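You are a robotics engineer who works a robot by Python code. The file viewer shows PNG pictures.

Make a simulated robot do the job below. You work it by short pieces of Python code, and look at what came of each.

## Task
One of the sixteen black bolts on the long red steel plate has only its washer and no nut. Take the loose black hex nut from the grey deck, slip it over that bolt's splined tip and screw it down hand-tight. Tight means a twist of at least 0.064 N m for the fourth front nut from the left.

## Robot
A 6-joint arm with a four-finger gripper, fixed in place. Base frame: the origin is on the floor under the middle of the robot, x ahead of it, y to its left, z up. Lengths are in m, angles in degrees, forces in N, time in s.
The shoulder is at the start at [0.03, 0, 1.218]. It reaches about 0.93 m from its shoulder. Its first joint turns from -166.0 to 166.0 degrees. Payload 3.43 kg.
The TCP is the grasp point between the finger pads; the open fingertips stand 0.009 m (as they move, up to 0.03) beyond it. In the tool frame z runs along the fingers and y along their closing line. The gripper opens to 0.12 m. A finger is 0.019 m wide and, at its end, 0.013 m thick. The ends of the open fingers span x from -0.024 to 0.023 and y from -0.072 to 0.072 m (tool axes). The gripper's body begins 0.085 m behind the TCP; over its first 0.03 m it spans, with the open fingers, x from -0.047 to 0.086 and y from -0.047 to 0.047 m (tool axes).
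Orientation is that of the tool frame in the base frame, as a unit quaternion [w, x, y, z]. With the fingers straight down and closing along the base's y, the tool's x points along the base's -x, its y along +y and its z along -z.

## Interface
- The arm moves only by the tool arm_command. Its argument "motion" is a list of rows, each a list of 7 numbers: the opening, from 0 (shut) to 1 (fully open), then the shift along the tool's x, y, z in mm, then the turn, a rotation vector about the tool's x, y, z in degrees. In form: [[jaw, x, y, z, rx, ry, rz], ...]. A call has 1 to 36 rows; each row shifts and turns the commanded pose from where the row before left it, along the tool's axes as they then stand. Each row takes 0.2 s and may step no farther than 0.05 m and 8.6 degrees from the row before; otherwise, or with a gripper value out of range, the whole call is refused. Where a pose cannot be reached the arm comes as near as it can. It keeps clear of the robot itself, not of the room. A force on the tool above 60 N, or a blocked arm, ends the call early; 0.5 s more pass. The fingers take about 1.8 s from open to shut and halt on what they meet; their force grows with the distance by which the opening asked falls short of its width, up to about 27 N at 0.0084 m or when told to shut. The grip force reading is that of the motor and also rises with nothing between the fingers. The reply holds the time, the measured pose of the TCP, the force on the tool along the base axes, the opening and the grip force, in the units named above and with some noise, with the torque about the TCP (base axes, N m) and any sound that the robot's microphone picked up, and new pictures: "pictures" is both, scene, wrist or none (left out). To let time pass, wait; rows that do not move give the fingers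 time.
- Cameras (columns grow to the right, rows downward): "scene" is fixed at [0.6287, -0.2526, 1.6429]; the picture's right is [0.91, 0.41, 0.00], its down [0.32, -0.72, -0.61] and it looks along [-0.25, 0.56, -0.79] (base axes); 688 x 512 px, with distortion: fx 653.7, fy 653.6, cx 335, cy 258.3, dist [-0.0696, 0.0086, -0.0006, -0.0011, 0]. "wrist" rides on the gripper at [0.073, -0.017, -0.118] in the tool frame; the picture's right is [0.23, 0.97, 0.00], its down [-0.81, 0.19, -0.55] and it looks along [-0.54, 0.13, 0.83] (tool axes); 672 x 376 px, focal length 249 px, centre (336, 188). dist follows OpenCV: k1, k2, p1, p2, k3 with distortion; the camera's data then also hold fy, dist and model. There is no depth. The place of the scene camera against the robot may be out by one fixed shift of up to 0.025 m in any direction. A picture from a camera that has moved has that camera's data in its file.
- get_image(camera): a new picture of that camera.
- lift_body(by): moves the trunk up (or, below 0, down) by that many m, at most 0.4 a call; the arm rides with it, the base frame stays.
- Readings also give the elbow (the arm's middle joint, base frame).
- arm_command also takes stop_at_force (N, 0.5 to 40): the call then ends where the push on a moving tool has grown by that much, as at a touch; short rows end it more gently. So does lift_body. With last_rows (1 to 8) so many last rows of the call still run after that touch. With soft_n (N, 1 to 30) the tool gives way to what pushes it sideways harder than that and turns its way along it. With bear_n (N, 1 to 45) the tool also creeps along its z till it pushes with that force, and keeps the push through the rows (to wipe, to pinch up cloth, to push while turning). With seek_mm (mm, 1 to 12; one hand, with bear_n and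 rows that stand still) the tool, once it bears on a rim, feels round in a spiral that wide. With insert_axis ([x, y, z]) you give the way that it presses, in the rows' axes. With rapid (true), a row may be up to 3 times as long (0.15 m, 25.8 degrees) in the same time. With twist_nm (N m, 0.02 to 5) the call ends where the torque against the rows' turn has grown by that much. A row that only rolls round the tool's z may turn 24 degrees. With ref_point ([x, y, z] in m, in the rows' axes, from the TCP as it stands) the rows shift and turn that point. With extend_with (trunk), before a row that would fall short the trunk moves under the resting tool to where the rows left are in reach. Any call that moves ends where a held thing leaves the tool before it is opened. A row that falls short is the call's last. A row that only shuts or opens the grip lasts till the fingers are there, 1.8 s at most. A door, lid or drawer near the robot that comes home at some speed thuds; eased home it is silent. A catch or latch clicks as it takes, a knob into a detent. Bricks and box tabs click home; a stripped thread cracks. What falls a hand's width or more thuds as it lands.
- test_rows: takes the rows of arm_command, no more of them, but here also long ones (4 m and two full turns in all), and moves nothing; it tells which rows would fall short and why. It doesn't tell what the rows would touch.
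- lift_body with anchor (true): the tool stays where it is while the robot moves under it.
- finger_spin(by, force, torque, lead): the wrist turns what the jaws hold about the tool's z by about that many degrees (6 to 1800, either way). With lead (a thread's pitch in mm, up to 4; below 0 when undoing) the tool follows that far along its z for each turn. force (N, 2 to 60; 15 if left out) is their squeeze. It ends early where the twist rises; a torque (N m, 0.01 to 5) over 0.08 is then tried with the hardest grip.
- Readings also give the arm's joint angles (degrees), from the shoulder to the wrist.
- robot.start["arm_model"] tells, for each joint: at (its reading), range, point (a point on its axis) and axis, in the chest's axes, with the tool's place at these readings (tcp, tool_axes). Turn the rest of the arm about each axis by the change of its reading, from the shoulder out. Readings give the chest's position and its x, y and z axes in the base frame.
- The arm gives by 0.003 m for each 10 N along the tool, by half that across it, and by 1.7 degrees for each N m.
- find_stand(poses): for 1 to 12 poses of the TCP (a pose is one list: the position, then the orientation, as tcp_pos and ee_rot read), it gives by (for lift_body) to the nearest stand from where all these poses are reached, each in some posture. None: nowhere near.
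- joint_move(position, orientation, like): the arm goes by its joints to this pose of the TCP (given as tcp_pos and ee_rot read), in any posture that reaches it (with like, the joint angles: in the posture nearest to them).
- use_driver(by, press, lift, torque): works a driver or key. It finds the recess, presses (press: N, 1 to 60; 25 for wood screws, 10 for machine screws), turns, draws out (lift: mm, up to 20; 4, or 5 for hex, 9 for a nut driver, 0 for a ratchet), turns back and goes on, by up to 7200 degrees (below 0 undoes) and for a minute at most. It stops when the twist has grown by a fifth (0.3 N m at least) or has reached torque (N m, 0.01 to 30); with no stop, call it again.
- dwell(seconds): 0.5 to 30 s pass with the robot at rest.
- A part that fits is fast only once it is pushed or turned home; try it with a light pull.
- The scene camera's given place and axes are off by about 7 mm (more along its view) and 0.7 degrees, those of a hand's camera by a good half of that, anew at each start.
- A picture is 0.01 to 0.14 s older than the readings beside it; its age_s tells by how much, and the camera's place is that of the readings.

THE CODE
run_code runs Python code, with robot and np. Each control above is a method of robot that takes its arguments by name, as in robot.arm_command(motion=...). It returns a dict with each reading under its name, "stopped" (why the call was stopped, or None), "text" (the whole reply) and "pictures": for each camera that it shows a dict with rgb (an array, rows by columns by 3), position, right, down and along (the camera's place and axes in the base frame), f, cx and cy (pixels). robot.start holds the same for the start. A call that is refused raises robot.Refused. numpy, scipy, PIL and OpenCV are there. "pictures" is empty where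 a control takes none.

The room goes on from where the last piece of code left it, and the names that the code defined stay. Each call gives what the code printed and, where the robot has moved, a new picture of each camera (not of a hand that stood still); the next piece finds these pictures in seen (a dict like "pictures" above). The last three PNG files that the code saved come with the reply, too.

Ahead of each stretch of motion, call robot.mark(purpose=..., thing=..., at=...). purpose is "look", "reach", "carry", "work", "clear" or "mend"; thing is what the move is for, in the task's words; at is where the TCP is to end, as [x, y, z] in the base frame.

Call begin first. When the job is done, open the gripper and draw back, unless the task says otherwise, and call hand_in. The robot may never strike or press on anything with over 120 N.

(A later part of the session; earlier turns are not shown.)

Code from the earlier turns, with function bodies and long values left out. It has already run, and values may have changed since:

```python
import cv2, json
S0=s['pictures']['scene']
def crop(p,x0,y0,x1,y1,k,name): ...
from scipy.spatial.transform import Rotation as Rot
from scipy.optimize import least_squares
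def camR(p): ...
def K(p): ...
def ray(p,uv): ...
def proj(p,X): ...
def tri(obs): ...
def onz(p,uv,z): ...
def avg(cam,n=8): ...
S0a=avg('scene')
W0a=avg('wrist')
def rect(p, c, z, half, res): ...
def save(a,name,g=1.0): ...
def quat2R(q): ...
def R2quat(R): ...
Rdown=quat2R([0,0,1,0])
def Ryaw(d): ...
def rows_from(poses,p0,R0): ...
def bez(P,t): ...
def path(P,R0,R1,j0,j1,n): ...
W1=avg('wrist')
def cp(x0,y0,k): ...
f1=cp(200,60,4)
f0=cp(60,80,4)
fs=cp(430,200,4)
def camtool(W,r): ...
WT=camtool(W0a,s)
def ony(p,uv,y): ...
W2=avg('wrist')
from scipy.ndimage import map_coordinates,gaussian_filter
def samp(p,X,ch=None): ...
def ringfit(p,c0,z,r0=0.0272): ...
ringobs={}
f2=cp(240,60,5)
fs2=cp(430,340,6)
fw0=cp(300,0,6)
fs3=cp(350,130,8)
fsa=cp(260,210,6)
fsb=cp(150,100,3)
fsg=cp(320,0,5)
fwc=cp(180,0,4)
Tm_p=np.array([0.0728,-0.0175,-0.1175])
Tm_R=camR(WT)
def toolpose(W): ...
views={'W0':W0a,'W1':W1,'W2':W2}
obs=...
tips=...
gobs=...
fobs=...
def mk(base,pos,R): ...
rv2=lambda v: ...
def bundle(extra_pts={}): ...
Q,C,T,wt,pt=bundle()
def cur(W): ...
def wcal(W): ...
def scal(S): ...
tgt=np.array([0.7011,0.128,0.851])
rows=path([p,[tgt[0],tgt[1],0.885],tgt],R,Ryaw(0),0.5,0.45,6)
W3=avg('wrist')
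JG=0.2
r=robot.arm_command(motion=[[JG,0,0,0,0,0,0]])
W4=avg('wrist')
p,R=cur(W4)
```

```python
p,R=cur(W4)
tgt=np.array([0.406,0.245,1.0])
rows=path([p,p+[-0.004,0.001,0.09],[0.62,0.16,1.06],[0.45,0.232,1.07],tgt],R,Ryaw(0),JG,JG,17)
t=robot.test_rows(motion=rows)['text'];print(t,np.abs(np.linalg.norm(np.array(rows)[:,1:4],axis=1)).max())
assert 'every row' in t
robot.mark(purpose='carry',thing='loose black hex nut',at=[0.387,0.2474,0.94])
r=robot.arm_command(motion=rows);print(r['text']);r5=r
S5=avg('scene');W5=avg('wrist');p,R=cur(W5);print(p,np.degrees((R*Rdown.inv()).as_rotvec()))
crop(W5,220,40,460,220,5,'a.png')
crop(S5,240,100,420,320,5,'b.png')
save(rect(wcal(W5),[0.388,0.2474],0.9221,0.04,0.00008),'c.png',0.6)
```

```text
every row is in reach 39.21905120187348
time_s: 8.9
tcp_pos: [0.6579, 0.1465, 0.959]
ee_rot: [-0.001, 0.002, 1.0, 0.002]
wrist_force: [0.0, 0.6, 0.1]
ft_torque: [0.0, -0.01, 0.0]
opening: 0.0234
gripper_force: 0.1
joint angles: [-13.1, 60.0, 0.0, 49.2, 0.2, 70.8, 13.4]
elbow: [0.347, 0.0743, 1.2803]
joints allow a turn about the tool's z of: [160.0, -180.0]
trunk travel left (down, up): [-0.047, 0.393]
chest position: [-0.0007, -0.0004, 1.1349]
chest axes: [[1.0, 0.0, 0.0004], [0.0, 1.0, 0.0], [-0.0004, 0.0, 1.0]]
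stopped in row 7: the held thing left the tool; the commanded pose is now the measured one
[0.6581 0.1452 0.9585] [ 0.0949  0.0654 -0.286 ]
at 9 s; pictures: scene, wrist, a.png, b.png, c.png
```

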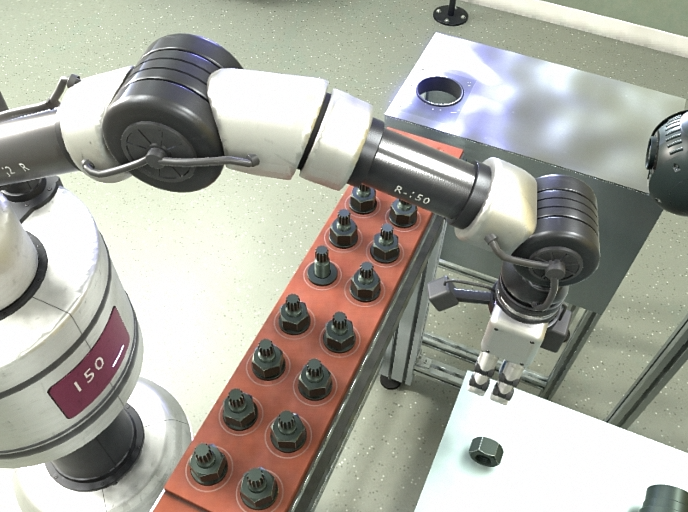

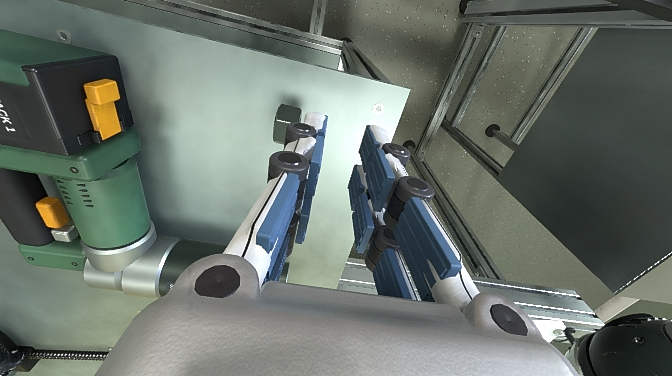

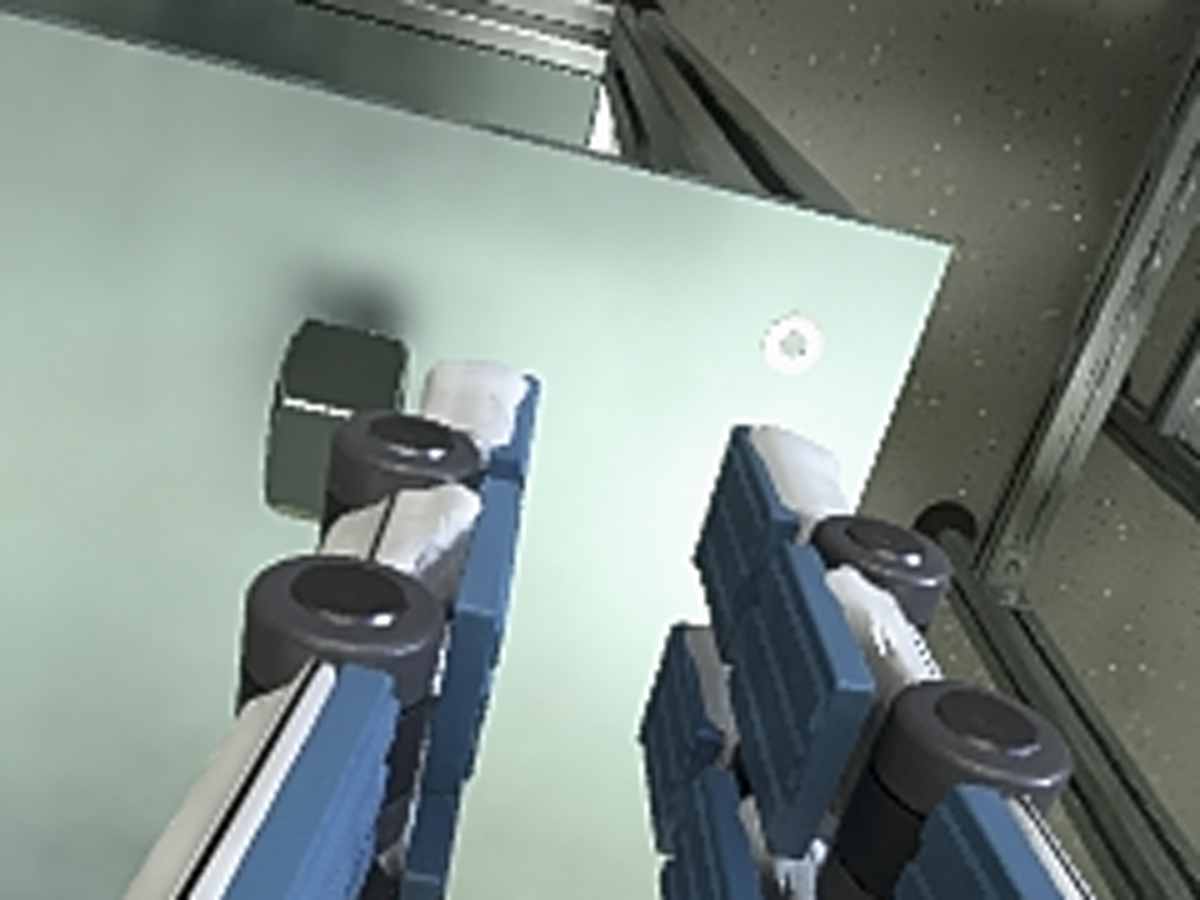

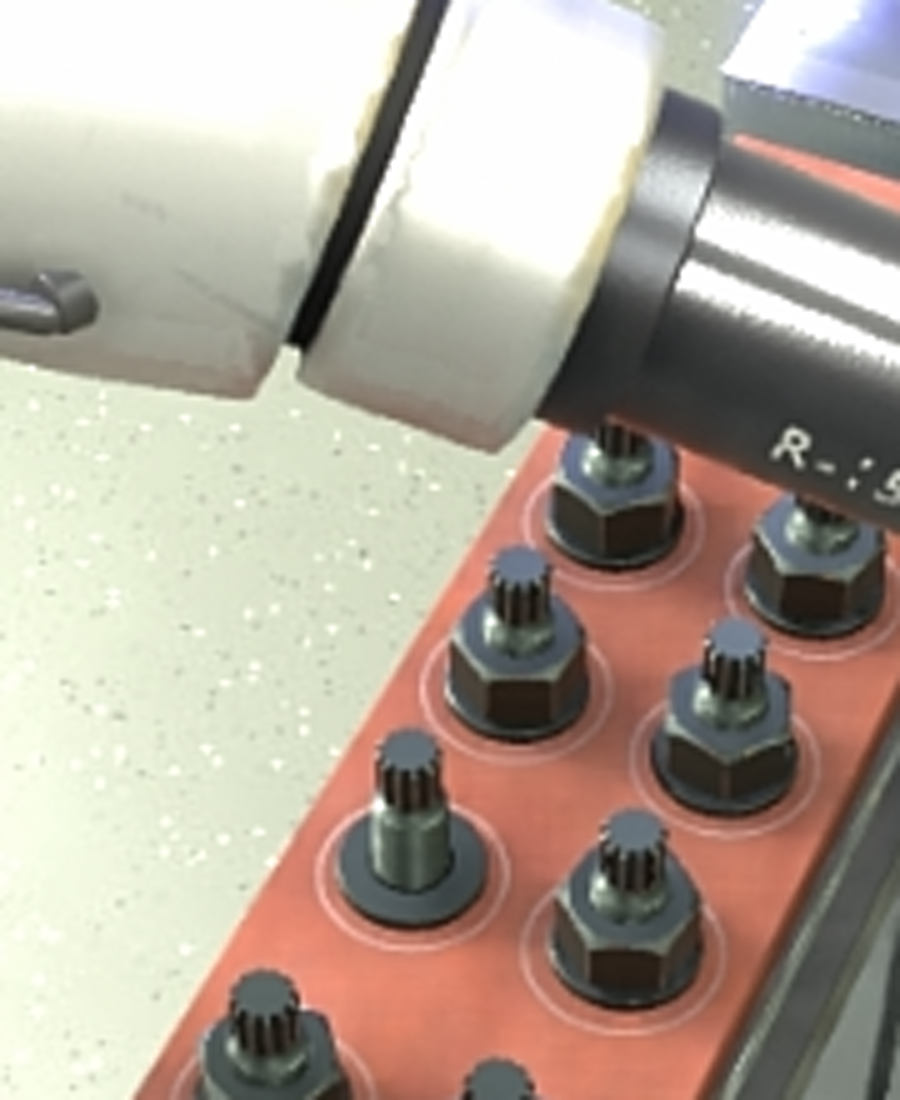

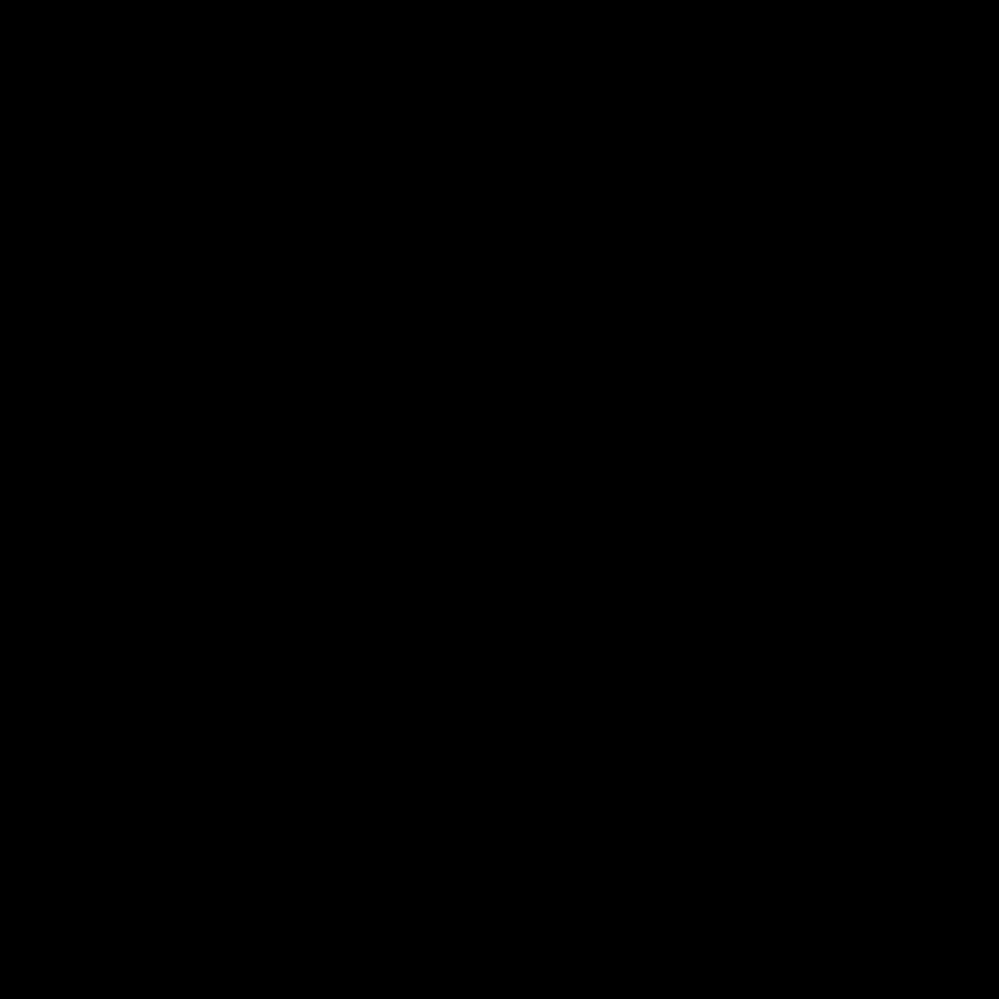

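```python
def onx(p,uv,x):
    o,v=ray(p,uv);return o+v*(x-o[0])/v[0]
f4=cp(240,80,5);f5=cp(220,40,5)
for nm,uv in [('L tip',f4(391,172)),('L base',f4(379,243)),('R tip',f4(676,243)),('R base',f4(730,333)),('R mid base',f4(808,497)),('L mid base',f4(322,398)),('now L tip',f5(541,382)),('now R tip',f5(733,428)),('now R base',f5(778,522))]:
    print(nm,onx(wt,uv,0.0229))
def nutmodel(c,R,h=0.022):
    a=np.radians(np.arange(6)*60);Rr=0.018/np.cos(np.pi/6);L=[]
    for sgn in(1,-1):
        t=np.linspace(0,2*np.pi,61)
        rr=0.018/np.cos((t%(np.pi/3))-np.pi/6)
        L.append(np.c_[rr*np.cos(t),rr*np.sin(t),sgn*(h/2-(rr-0.018)*0.577)])
        L.append(np.c_[.011*np.cos(t),.011*np.sin(t),np.full(61,sgn*h/2)])
    for t in a: L.append(np.array([[Rr*np.cos(t),Rr*np.sin(t),z] for z in(-h/2+.0016,h/2-.0016)]))
    return [R.apply(l)+c for l in L]
def overlay(p,lines,x0,y0,x1,y1,k,g=0.7):
    im=cv2.resize(np.ascontiguousarray(p['rgb'][y0:y1,x0:x1]).astype(np.float32),None,fx=k,fy=k,interpolation=cv2.INTER_CUBIC)
    im=(255*(np.clip(im,0,255)/255)**g).astype(np.uint8);o=im.copy()
    for l in lines:
        uv=(proj(p,l)-[x0,y0]+.5)*k-.5;cv2.polylines(o,[np.round(uv).astype(np.int32)],False,(255,0,0),1,cv2.LINE_AA)
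    return np.hstack([im,o])
c=onz(scal(S5),(486,451.5),0.834);print(c)
Rn=Rot.from_euler('x',90,degrees=True)
L=nutmodel(c,Rn)
save(overlay(scal(S5),L,461,427,511,477,14),'a.png');save(overlay(wcal(W5),L,260,92,320,152,12),'b.png')
```

```text
L tip [ 0.0229 -0.018   0.0276]
L base [ 0.0229 -0.0179  0.0041]
R tip [0.0229 0.0167 0.025 ]
R base [0.0229 0.019  0.0003]
R mid base [ 0.0229  0.0199 -0.0316]
L mid base [ 0.0229 -0.0202 -0.0312]
now L tip [ 0.0229 -0.012   0.028 ]
now R tip [0.0229 0.0116 0.027 ]
now R base [0.0229 0.0134 0.0002]
[0.6837 0.1011 0.834 ]
at 9 s; pictures: a.png, b.png
```

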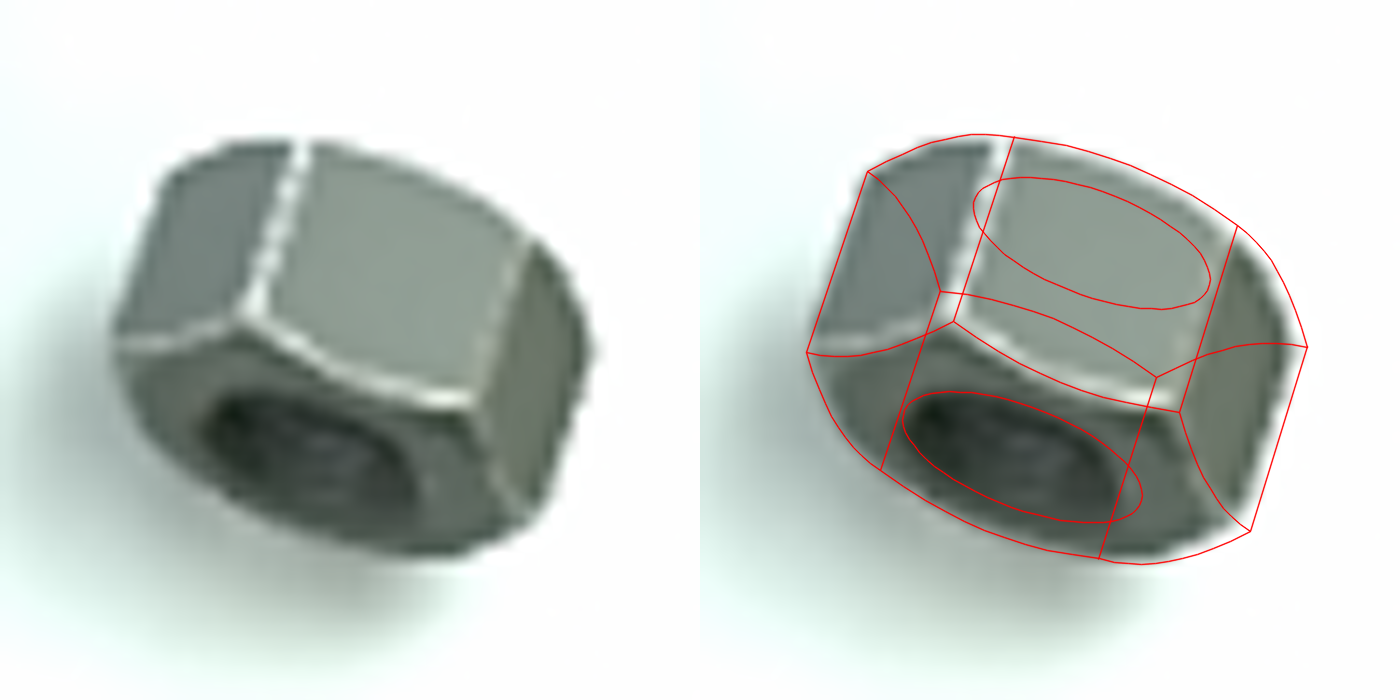

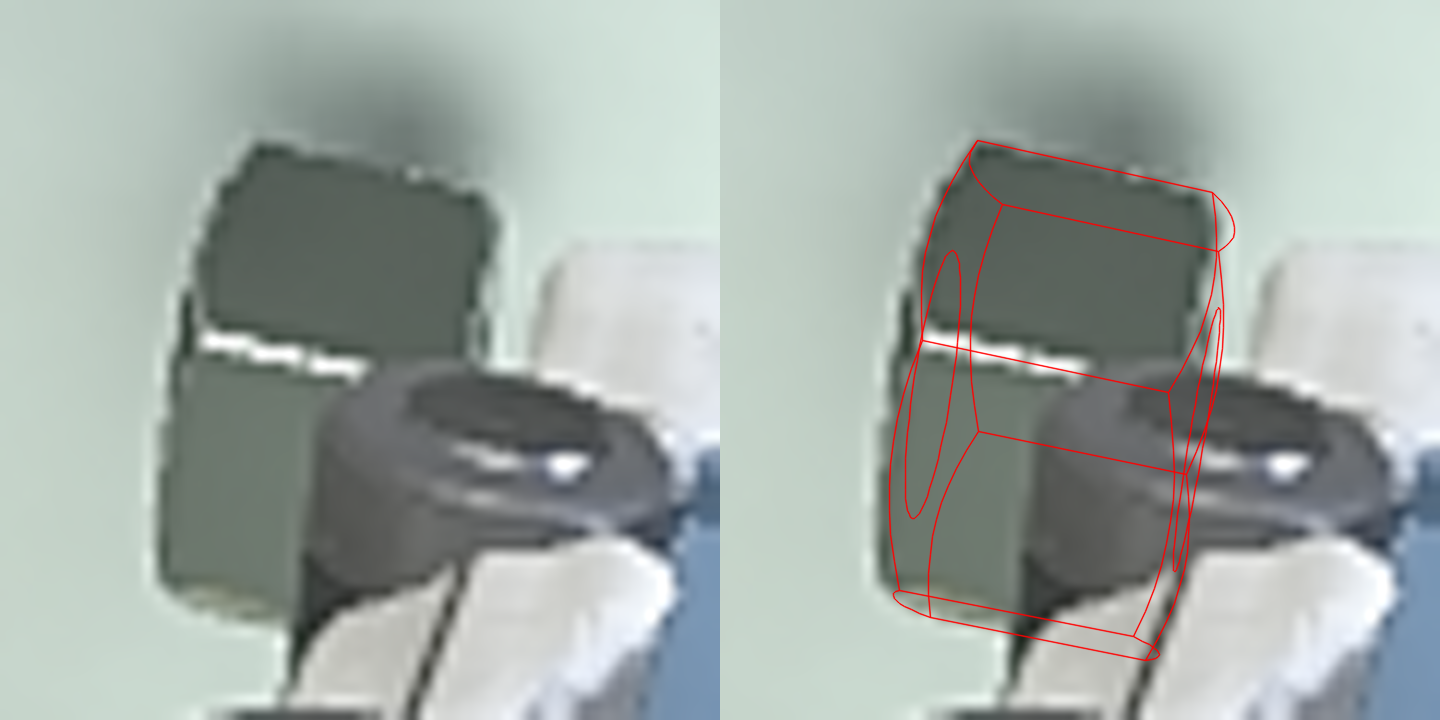

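```python
p,R=cur(W5)
tgt=np.array([0.6835,0.1145,0.873])
rows=path([p,[tgt[0],tgt[1]-0.001,0.945],[tgt[0],tgt[1],0.915],tgt],R,Ryaw(0),0.35,0.5,9)
t=robot.test_rows(motion=rows)['text'];print(t)
robot.mark(purpose='mend',thing='loose black hex nut',at=list(tgt))
r=robot.arm_command(motion=rows);print(r['text']);r6=r
S6=avg('scene');W6=avg('wrist');p,R=cur(W6);print(p,np.degrees((R*Rdown.inv()).as_rotvec()))
L=nutmodel(np.array([0.6835,0.1005,0.834]),Rn)
save(overlay(wcal(W6),L,250,90,420,240,5),'a.png')
```

```text
every row is in reach
time_s: 11.1
tcp_pos: [0.6821, 0.1164, 0.8735]
ee_rot: [-0.002, 0.004, 1.0, 0.001]
wrist_force: [0.9, 0.2, -0.2]
ft_torque: [-0.02, 0.05, 0.02]
opening: 0.0588
gripper_force: 0.1
joint angles: [-10.0, 71.9, 0.0, 40.2, 0.3, 68.1, 10.3]
elbow: [0.3712, 0.0593, 1.207]
joints allow a turn about the tool's z of: [160.0, -180.0]
trunk travel left (down, up): [-0.047, 0.393]
chest position: [-0.0004, -0.0004, 1.1349]
chest axes: [[1.0, 0.0, 0.0001], [0.0, 1.0, 0.0], [-0.0001, 0.0, 1.0]]
[0.6828 0.1158 0.8723] [ 0.1131  0.3404 -0.3155]
at 11 s; pictures: scene, wrist, a.png
```

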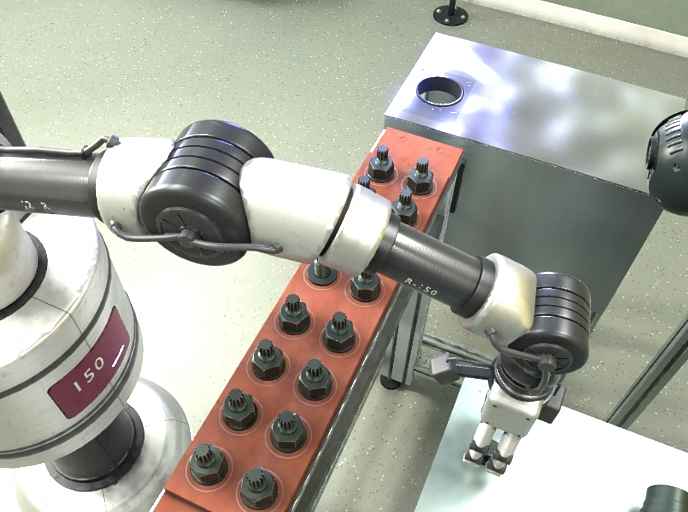

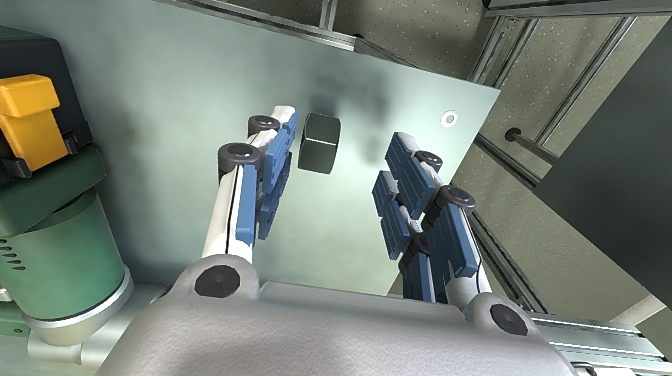

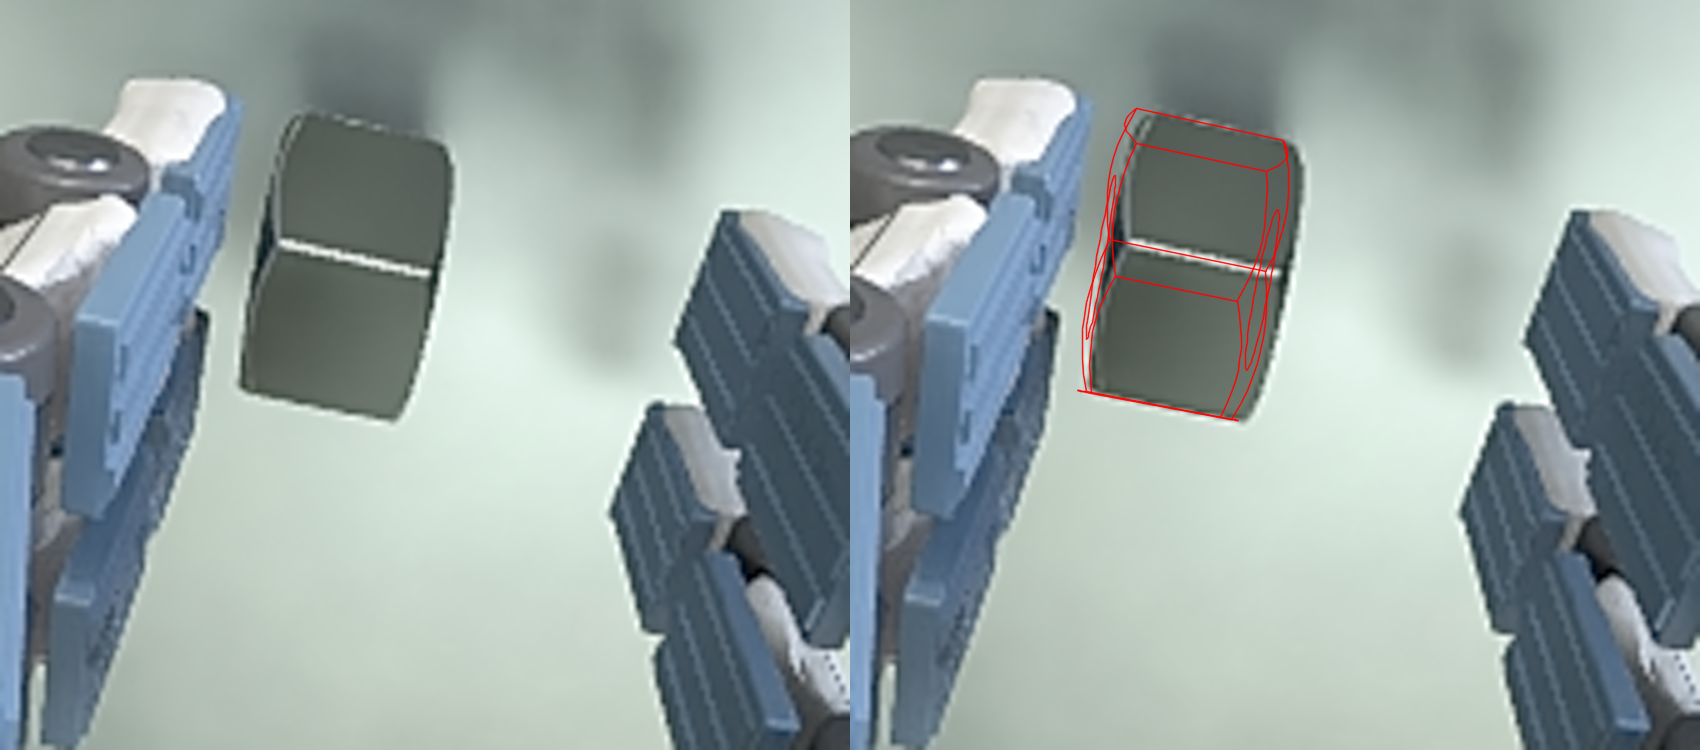

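```python
p,R=cur(W6)
poses=[(0.5,p+[0,0.002,0],R),(0.5,p+[0,0.0045,0],R)]
for a in np.radians(np.linspace(5.5,44,8)):
    y=-22*np.cos(a)+28*np.sin(a)+22;z=22*np.sin(a)+28*np.cos(a)-28
    poses.append((0.5,p+[0,0.0045+y/1000,1.2*z/1000],R))
rows=rows_from(poses,p,R)
robot.mark(purpose='mend',thing='loose black hex nut',at=list(poses[-1][1]))
r=robot.arm_command(motion=rows);print(r['text']);r7=r
S7=avg('scene');W7=avg('wrist');p,R=cur(W7);print(p,np.degrees((R*Rdown.inv()).as_rotvec()))
crop(W7,240,60,480,240,5,'a.png')
save(rect(wcal(W7),p,0.838,0.04,0.00008),'b.png',0.6)
```

```text
time_s: 13.5
tcp_pos: [0.6845, 0.1462, 0.8831]
ee_rot: [-0.001, -0.001, 1.0, 0.001]
wrist_force: [-0.8, 0.0, 0.4]
ft_torque: [-0.06, 0.02, -0.03]
opening: 0.0593
gripper_force: 0.0
joint angles: [-12.5, 73.5, 0.0, 35.2, 0.2, 71.4, 12.4]
elbow: [0.3716, 0.0772, 1.2001]
joints allow a turn about the tool's z of: [160.0, -180.0]
trunk travel left (down, up): [-0.047, 0.393]
chest position: [-0.0003, -0.0003, 1.1349]
chest axes: [[1.0, 0.0, 0.0], [0.0, 1.0, -0.0001], [0.0, 0.0001, 1.0]]
[0.6836 0.1459 0.8822] [0.115  0.3372 0.0552]
at 13 s; pictures: scene, wrist, a.png, b.png
```

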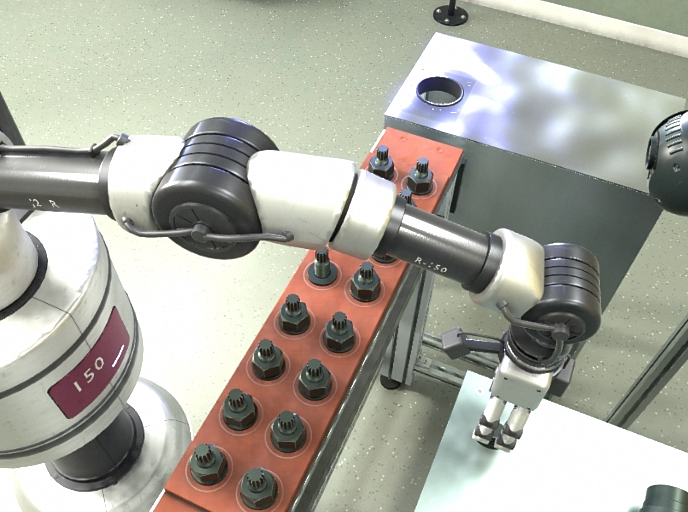

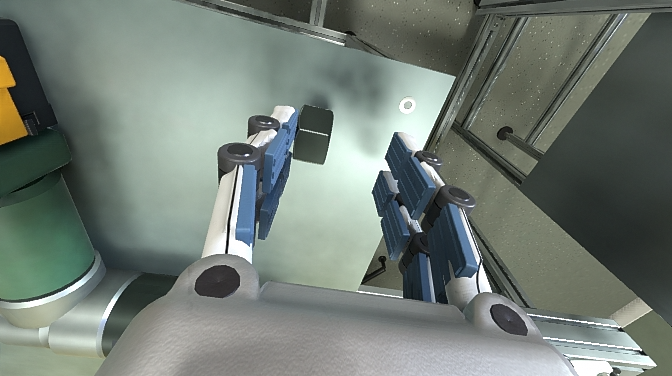

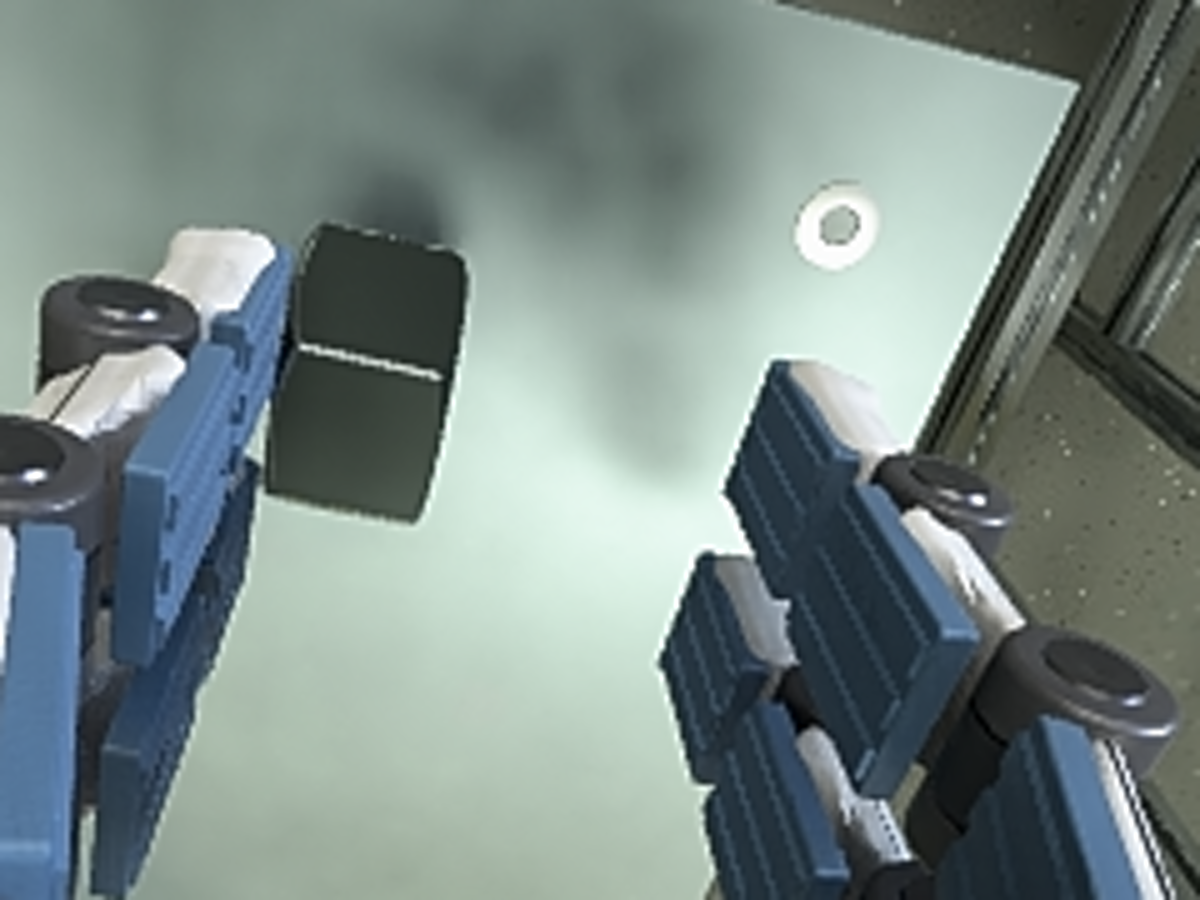

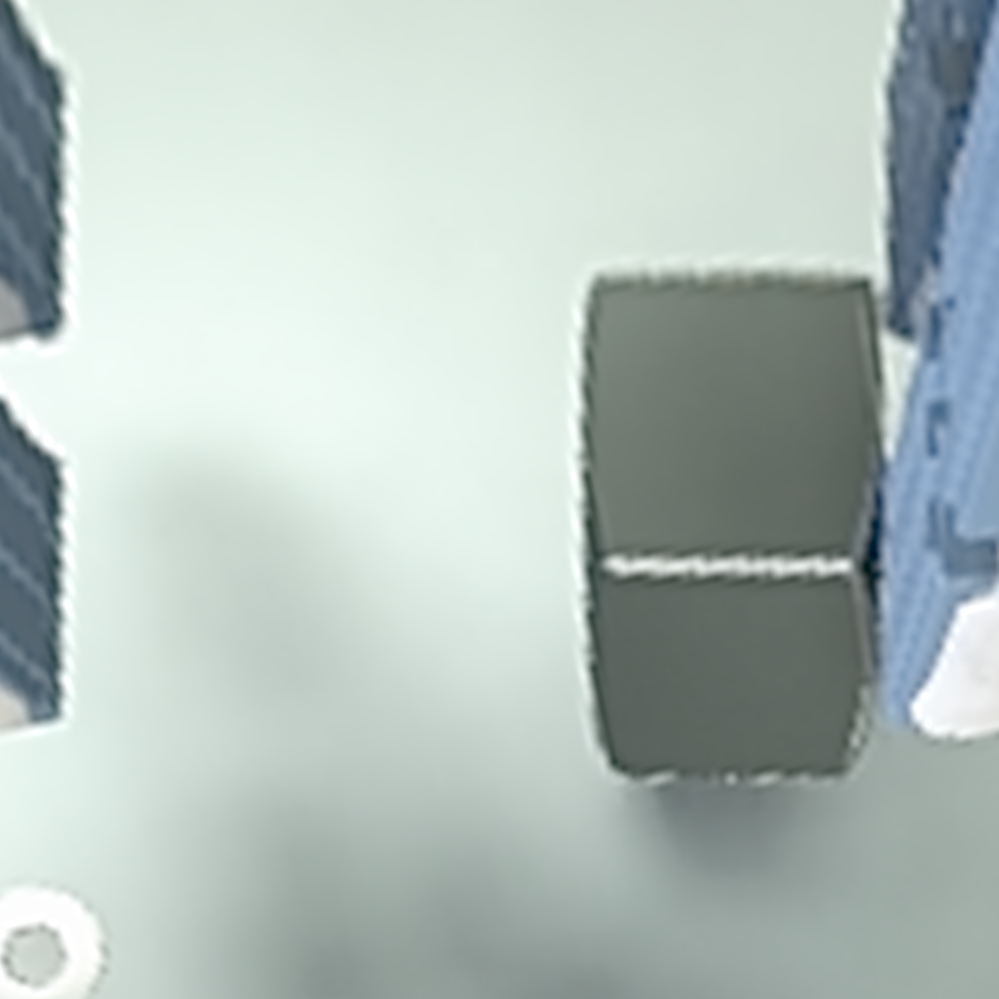

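```python
def screwfit(W):
    p=wcal(W);im=rect(p,Q['screw'],Q['screw'][2],0.016,0.0001);g=im.min(2)
    g=gaussian_filter(g,1.5);n=g.shape[0];th=np.linspace(0,2*np.pi,72,endpoint=False)
    from scipy.optimize import minimize
    def ring(q,r): return map_coordinates(g,[q[1]+r*np.sin(th),q[0]+r*np.cos(th)],order=1).mean()
    sc=lambda q:-(ring(q,q[2]-5)-ring(q,q[2]+5))-(ring(q,q[3]+5)-ring(q,q[3]-5))
    b=min(((sc([n/2+a,n/2+c,rr,rr*.45]),[n/2+a,n/2+c,rr,rr*.45]) for a in range(-20,21,4) for c in range(-20,21,4) for rr in(60,65,70)))
    q=minimize(sc,b[1],method='Nelder-Mead').x
    X=[Q['screw'][0]-(q[1]-n/2+.5)*1e-4,Q['screw'][1]-(q[0]-n/2+.5)*1e-4,Q['screw'][2]]
    return proj(p,X)[0],X,q
views.update(W3=W3,W5=W5,W6=W6,W7=W7)
obs=[o for o in obs if not(o[1]=='screw' and o[0] in('W1','W2'))]
for k in ['W1','W2','W3','W5','W6','W7']:
    uv,X,q=screwfit(views[k]);print(k,uv,np.array(X),q[2:]);obs.append((k,'screw',uv,.25))
obs.append(('W3','nut',proj(wcal(W3),[0.7007-(478-499.5)*8e-5,0.1277-(493-499.5)*8e-5,0.8376])[0],.3))
f7=cp(240,60,5)
obs+=[('W5','corner',f5(952,246),.6),('W7','corner',f7(1079,84),.6)]
Q,C,T,wt,pt=bundle()
# standing nut: ends of the top flat's edges
f6=cp(250,90,5)
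def fitstand(W,uvs):
    P=np.array([[-.0104,-.0094,.018],[-.0104,.0094,.018],[.0104,-.0094,.018],[.0104,.0094,.018],[-.0208,-.0094,0],[-.0208,.0094,0]])
    f=lambda q:(proj(wcal(W),Rot.from_euler('z',q[3]).apply(P)+q[:3])-uvs).ravel()
    o=least_squares(f,[.68,.11,.834,0]);return o.x,np.abs(o.fun).max()
print(fitstand(W6,np.array([f6(*a) for a in[(279,241),(436,275),(240,389),(400,422),(302,110),(446,143)]])))
print(fitstand(W7,np.array([f7(*a) for a in[(298,344),(444,377),(265,492),(417,523),(322,223),(461,254)]])))
```

```text
W1 [397.7897  67.9239] [0.6515 0.1889 0.8163] [60.7666 28.948 ]
W2 [420.8953  84.7615] [0.6512 0.1886 0.8163] [59.5173 29.0068]
W3 [457.5685  96.0261] [0.6515 0.1894 0.8163] [60.1856 30.3072]
W5 [378.2519 108.5731] [0.6519 0.1881 0.8163] [58.078  27.9015]
W6 [449.3222 118.6258] [0.6515 0.1902 0.8163] [59.0201 29.345 ]
W7 [407.3648 104.8459] [0.6514 0.1906 0.8163] [59.4411 29.5603]
wp [-0.004  -0.001  -0.0003] +- [0.0006 0.0004 0.001 ]
wr [-0.0056 -0.0012  0.0068] +- [0.0024 0.0021 0.002 ]
sp [ 0.0035 -0.0073 -0.0178] +- [0.002  0.002  0.0026]
sr [ 0.0027 -0.0051 -0.0002] +- [0.0026 0.0019 0.0022]
nut [0.7006 0.1281 0.8406] +- [0.0008 0.0003 0.0015]
screw [0.6512 0.1884 0.8187] +- [0.0006 0.0006 0.0015]
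corner [0.6263 0.2136 0.8171] +- [0.0007 0.001  0.0023]
gx [0.3888 0.4557] +- [0.0008 0.0007]
gy [ 0.4727  0.3976  0.323   0.2472  0.1581  0.083   0.0083 -0.0662] +- [0.0013 0.0011 0.0009 0.0008 0.0007 0.0007 0.0008 0.0009]
gz [0.8681 0.9234] +- [0.0014 0.0014]
gyaw [-0.0031] +- [0.0021]
g [-0.0003  0.0176 -0.043  -0.1395 -0.0974] +- [0.0007 0.0001 0.0012 0.002  0.002 ]
fz [0.0274 0.009 ] +- [0.0009 0.0007]
fx [-0.0003  0.014   0.0092] +- [0.0004 0.0002 0.0001]
fy [0.0002] +- [0.0003]
dW0 [ 0.     -0.0003  0.     -0.0002 -0.0004 -0.0006] +- [0.0004 0.0004 0.0004 0.0012 0.0012 0.0013]
dW1 [-0.0001  0.0001  0.0002 -0.0004  0.0006  0.0003] +- [0.0003 0.0003 0.0004 0.0011 0.0011 0.0013]
dW2 [ 0.0001  0.0004  0.0003  0.0009 -0.0003 -0.0002] +- [0.0002 0.0003 0.0004 0.0013 0.0012 0.0013]
dW3 [-0.0001  0.0003 -0.0001  0.0001 -0.     -0.0002] +- [0.0002 0.0003 0.0004 0.0014 0.0014 0.0013]
dW5 [-0.0002  0.0006  0.0001  0.0009  0.0004  0.    ] +- [0.0003 0.0004 0.0004 0.0014 0.0013 0.0014]
dW6 [ 0.0001 -0.0003 -0.0001 -0.0003 -0.0001  0.    ] +- [0.0003 0.0003 0.0004 0.0014 0.0014 0.0014]
dW7 [ 0.0002 -0.0011 -0.0002 -0.0007 -0.0003  0.0002] +- [0.0002 0.0004 0.0004 0.0014 0.0014 0.0014]
rms 0.6225957395776672 2.9164973443916766 177
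(array([ 0.683 ,  0.1023,  0.8349, -0.0166]), np.float64(1.6165363280741758))
(array([ 0.683 ,  0.1275,  0.8349, -0.0037]), np.float64(1.2495585560724294))
at 13 s; pictures: none, as the robot has not moved
```

```python
p,R=cur(W7)
tgt=np.array([0.6828,0.1275,0.872])
rows=path([p,[tgt[0],0.132,0.882],tgt],R,Ryaw(0),0.5,0.32,5)+[[0.11,0,0,0,0,0,0]]
robot.mark(purpose='mend',thing='loose black hex nut',at=list(tgt))
r=robot.arm_command(motion=rows);print(r['text']);r8=r
W8=avg('wrist');p,R=cur(W8);print(p,np.degrees((R*Rdown.inv()).as_rotvec()))
crop(W8,240,60,480,240,5,'a.png')
# plan the lean
piv=np.array([0.683,p[1]+0.011,0.8175]);pt_t=R.inv().apply(piv-p)
poses=[];n=14
for i in range(1,n+1):
    u=i/n;e=0.5-0.5*np.cos(np.pi*u)
    RR=Rot.from_euler('z',30*e,degrees=True)*Rot.from_euler('x',-43*e**1.25,degrees=True)*R
    pv=piv+np.array([-0.008*e,-0.012*e,0.002*min(1,3*u)+0.004*np.sin(np.pi*u)])
    poses.append((0.11,pv-RR.apply(pt_t),RR))
    w=poses[-1][1]-RR.apply([0,0,0.248]);print(np.linalg.norm(w-[0.03,0,1.135]).round(3),end=' ')
lean=rows_from(poses,p,R);print(poses[-1][1],w,robot.test_rows(motion=lean)['text'],np.linalg.norm(np.array(lean)[:,4:],axis=1).max())
```

```text
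time_s: 15.3
tcp_pos: [0.6827, 0.1279, 0.8728]
ee_rot: [0.002, -0.001, 1.0, 0.0]
wrist_force: [-0.9, -0.2, 0.2]
ft_torque: [0.04, 0.01, 0.0]
opening: 0.0223
gripper_force: 22.2
joint angles: [-11.2, 72.1, 0.0, 40.0, -0.2, 67.7, 11.1]
elbow: [0.3688, 0.0678, 1.2079]
joints allow a turn about the tool's z of: [160.0, -180.0]
trunk travel left (down, up): [-0.047, 0.393]
chest position: [-0.0003, -0.0004, 1.1349]
chest axes: [[1.0, 0.0, 0.0], [0.0, 1.0, 0.0], [0.0, 0.0, 1.0]]
[0.6819 0.1273 0.8727] [-0.2922 -0.1558  0.1108]
0.664 0.665 0.665 0.666 0.666 0.665 0.661 0.656 0.65 0.642 0.636 0.631 0.627 0.626 [0.6592 0.1514 0.8674] [0.5736 0.2984 1.0479] every row is in reach 6.1461350719012735
at 15 s; pictures: scene, wrist, a.png
```

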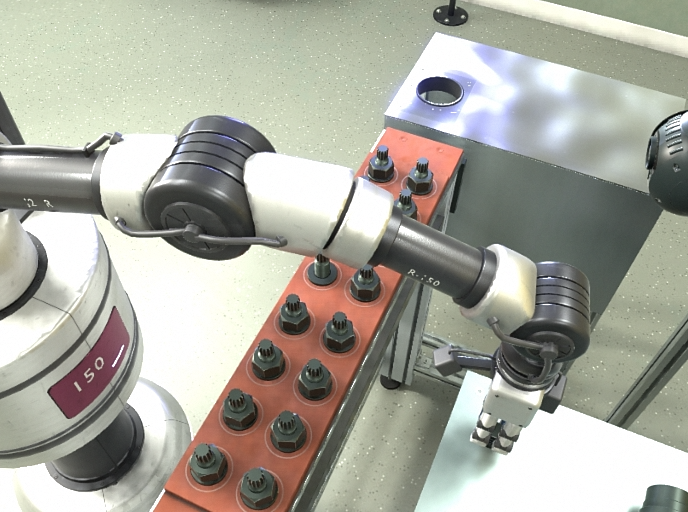

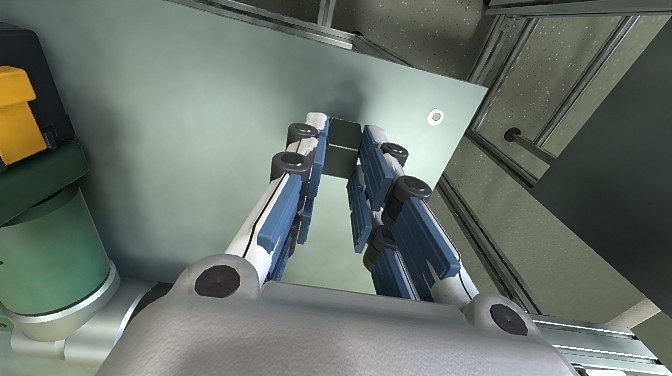

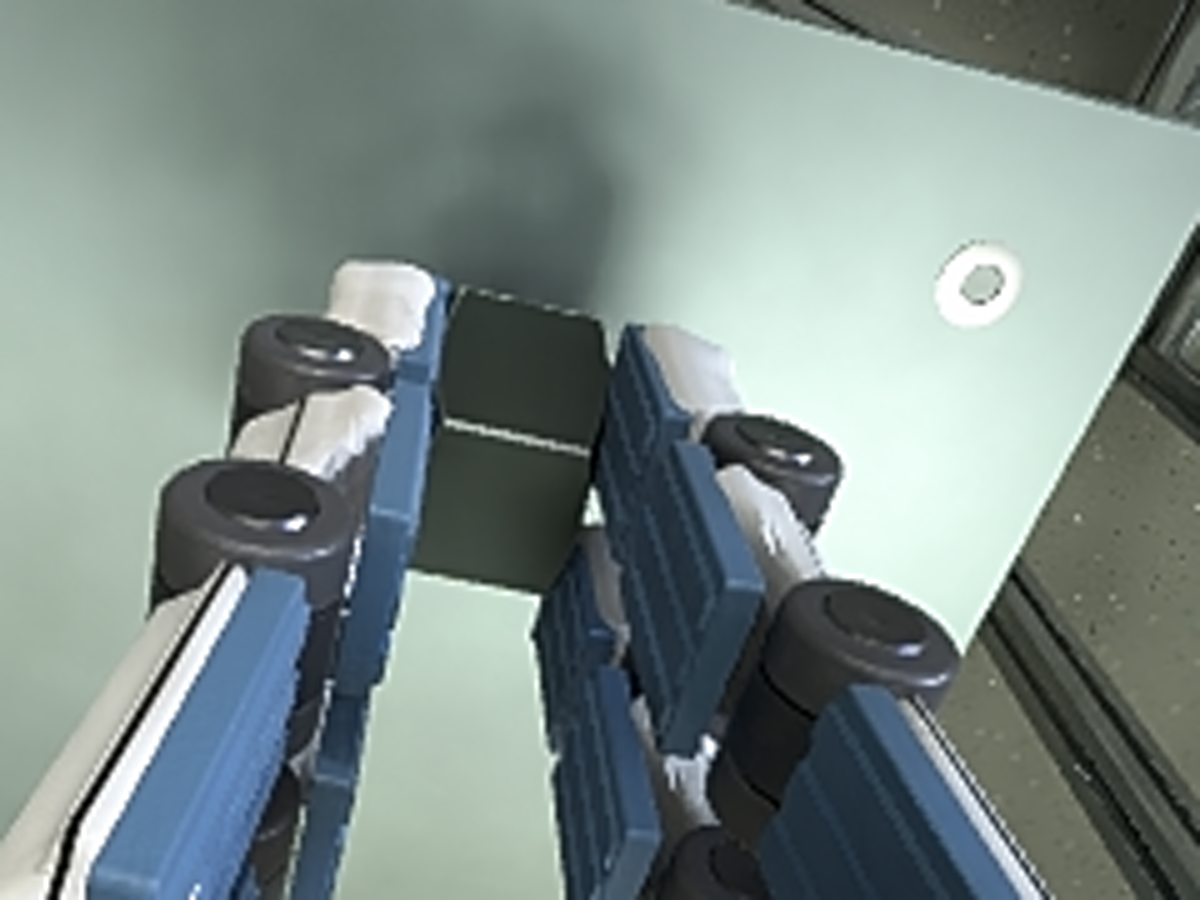

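```python
robot.mark(purpose='mend',thing='loose black hex nut',at=list(poses[-1][1]))
r=robot.arm_command(motion=lean);print(r['text']);r9=r
W9=avg('wrist');S9=avg('scene');p,R=cur(W9);print(p,np.degrees((R*Rdown.inv()).as_rotvec()),p+R.apply(pt_t))
crop(W9,240,60,480,240,5,'a.png');crop(S9,420,340,560,480,7,'b.png')
```

```text
time_s: 18.3
tcp_pos: [0.6603, 0.1529, 0.8669]
ee_rot: [0.095, -0.239, 0.9, -0.353]
wrist_force: [0.1, 1.0, -1.1]
ft_torque: [-0.02, 0.01, 0.0]
opening: 0.0223
gripper_force: 21.8
joint angles: [-28.7, 69.7, 0.0, 58.9, -50.4, 62.1, 28.0]
elbow: [0.3289, 0.1671, 1.2242]
joints allow a turn about the tool's z of: [140.0, -200.0]
trunk travel left (down, up): [-0.047, 0.393]
chest position: [-0.0004, -0.0005, 1.1349]
chest axes: [[1.0, 0.0, 0.0001], [0.0, 1.0, 0.0001], [-0.0001, -0.0001, 1.0]]
[0.661  0.1515 0.8673] [-42.0267 -11.3578  28.3644] [0.6767 0.1265 0.8193]
at 18 s; pictures: scene, wrist, a.png, b.png
```

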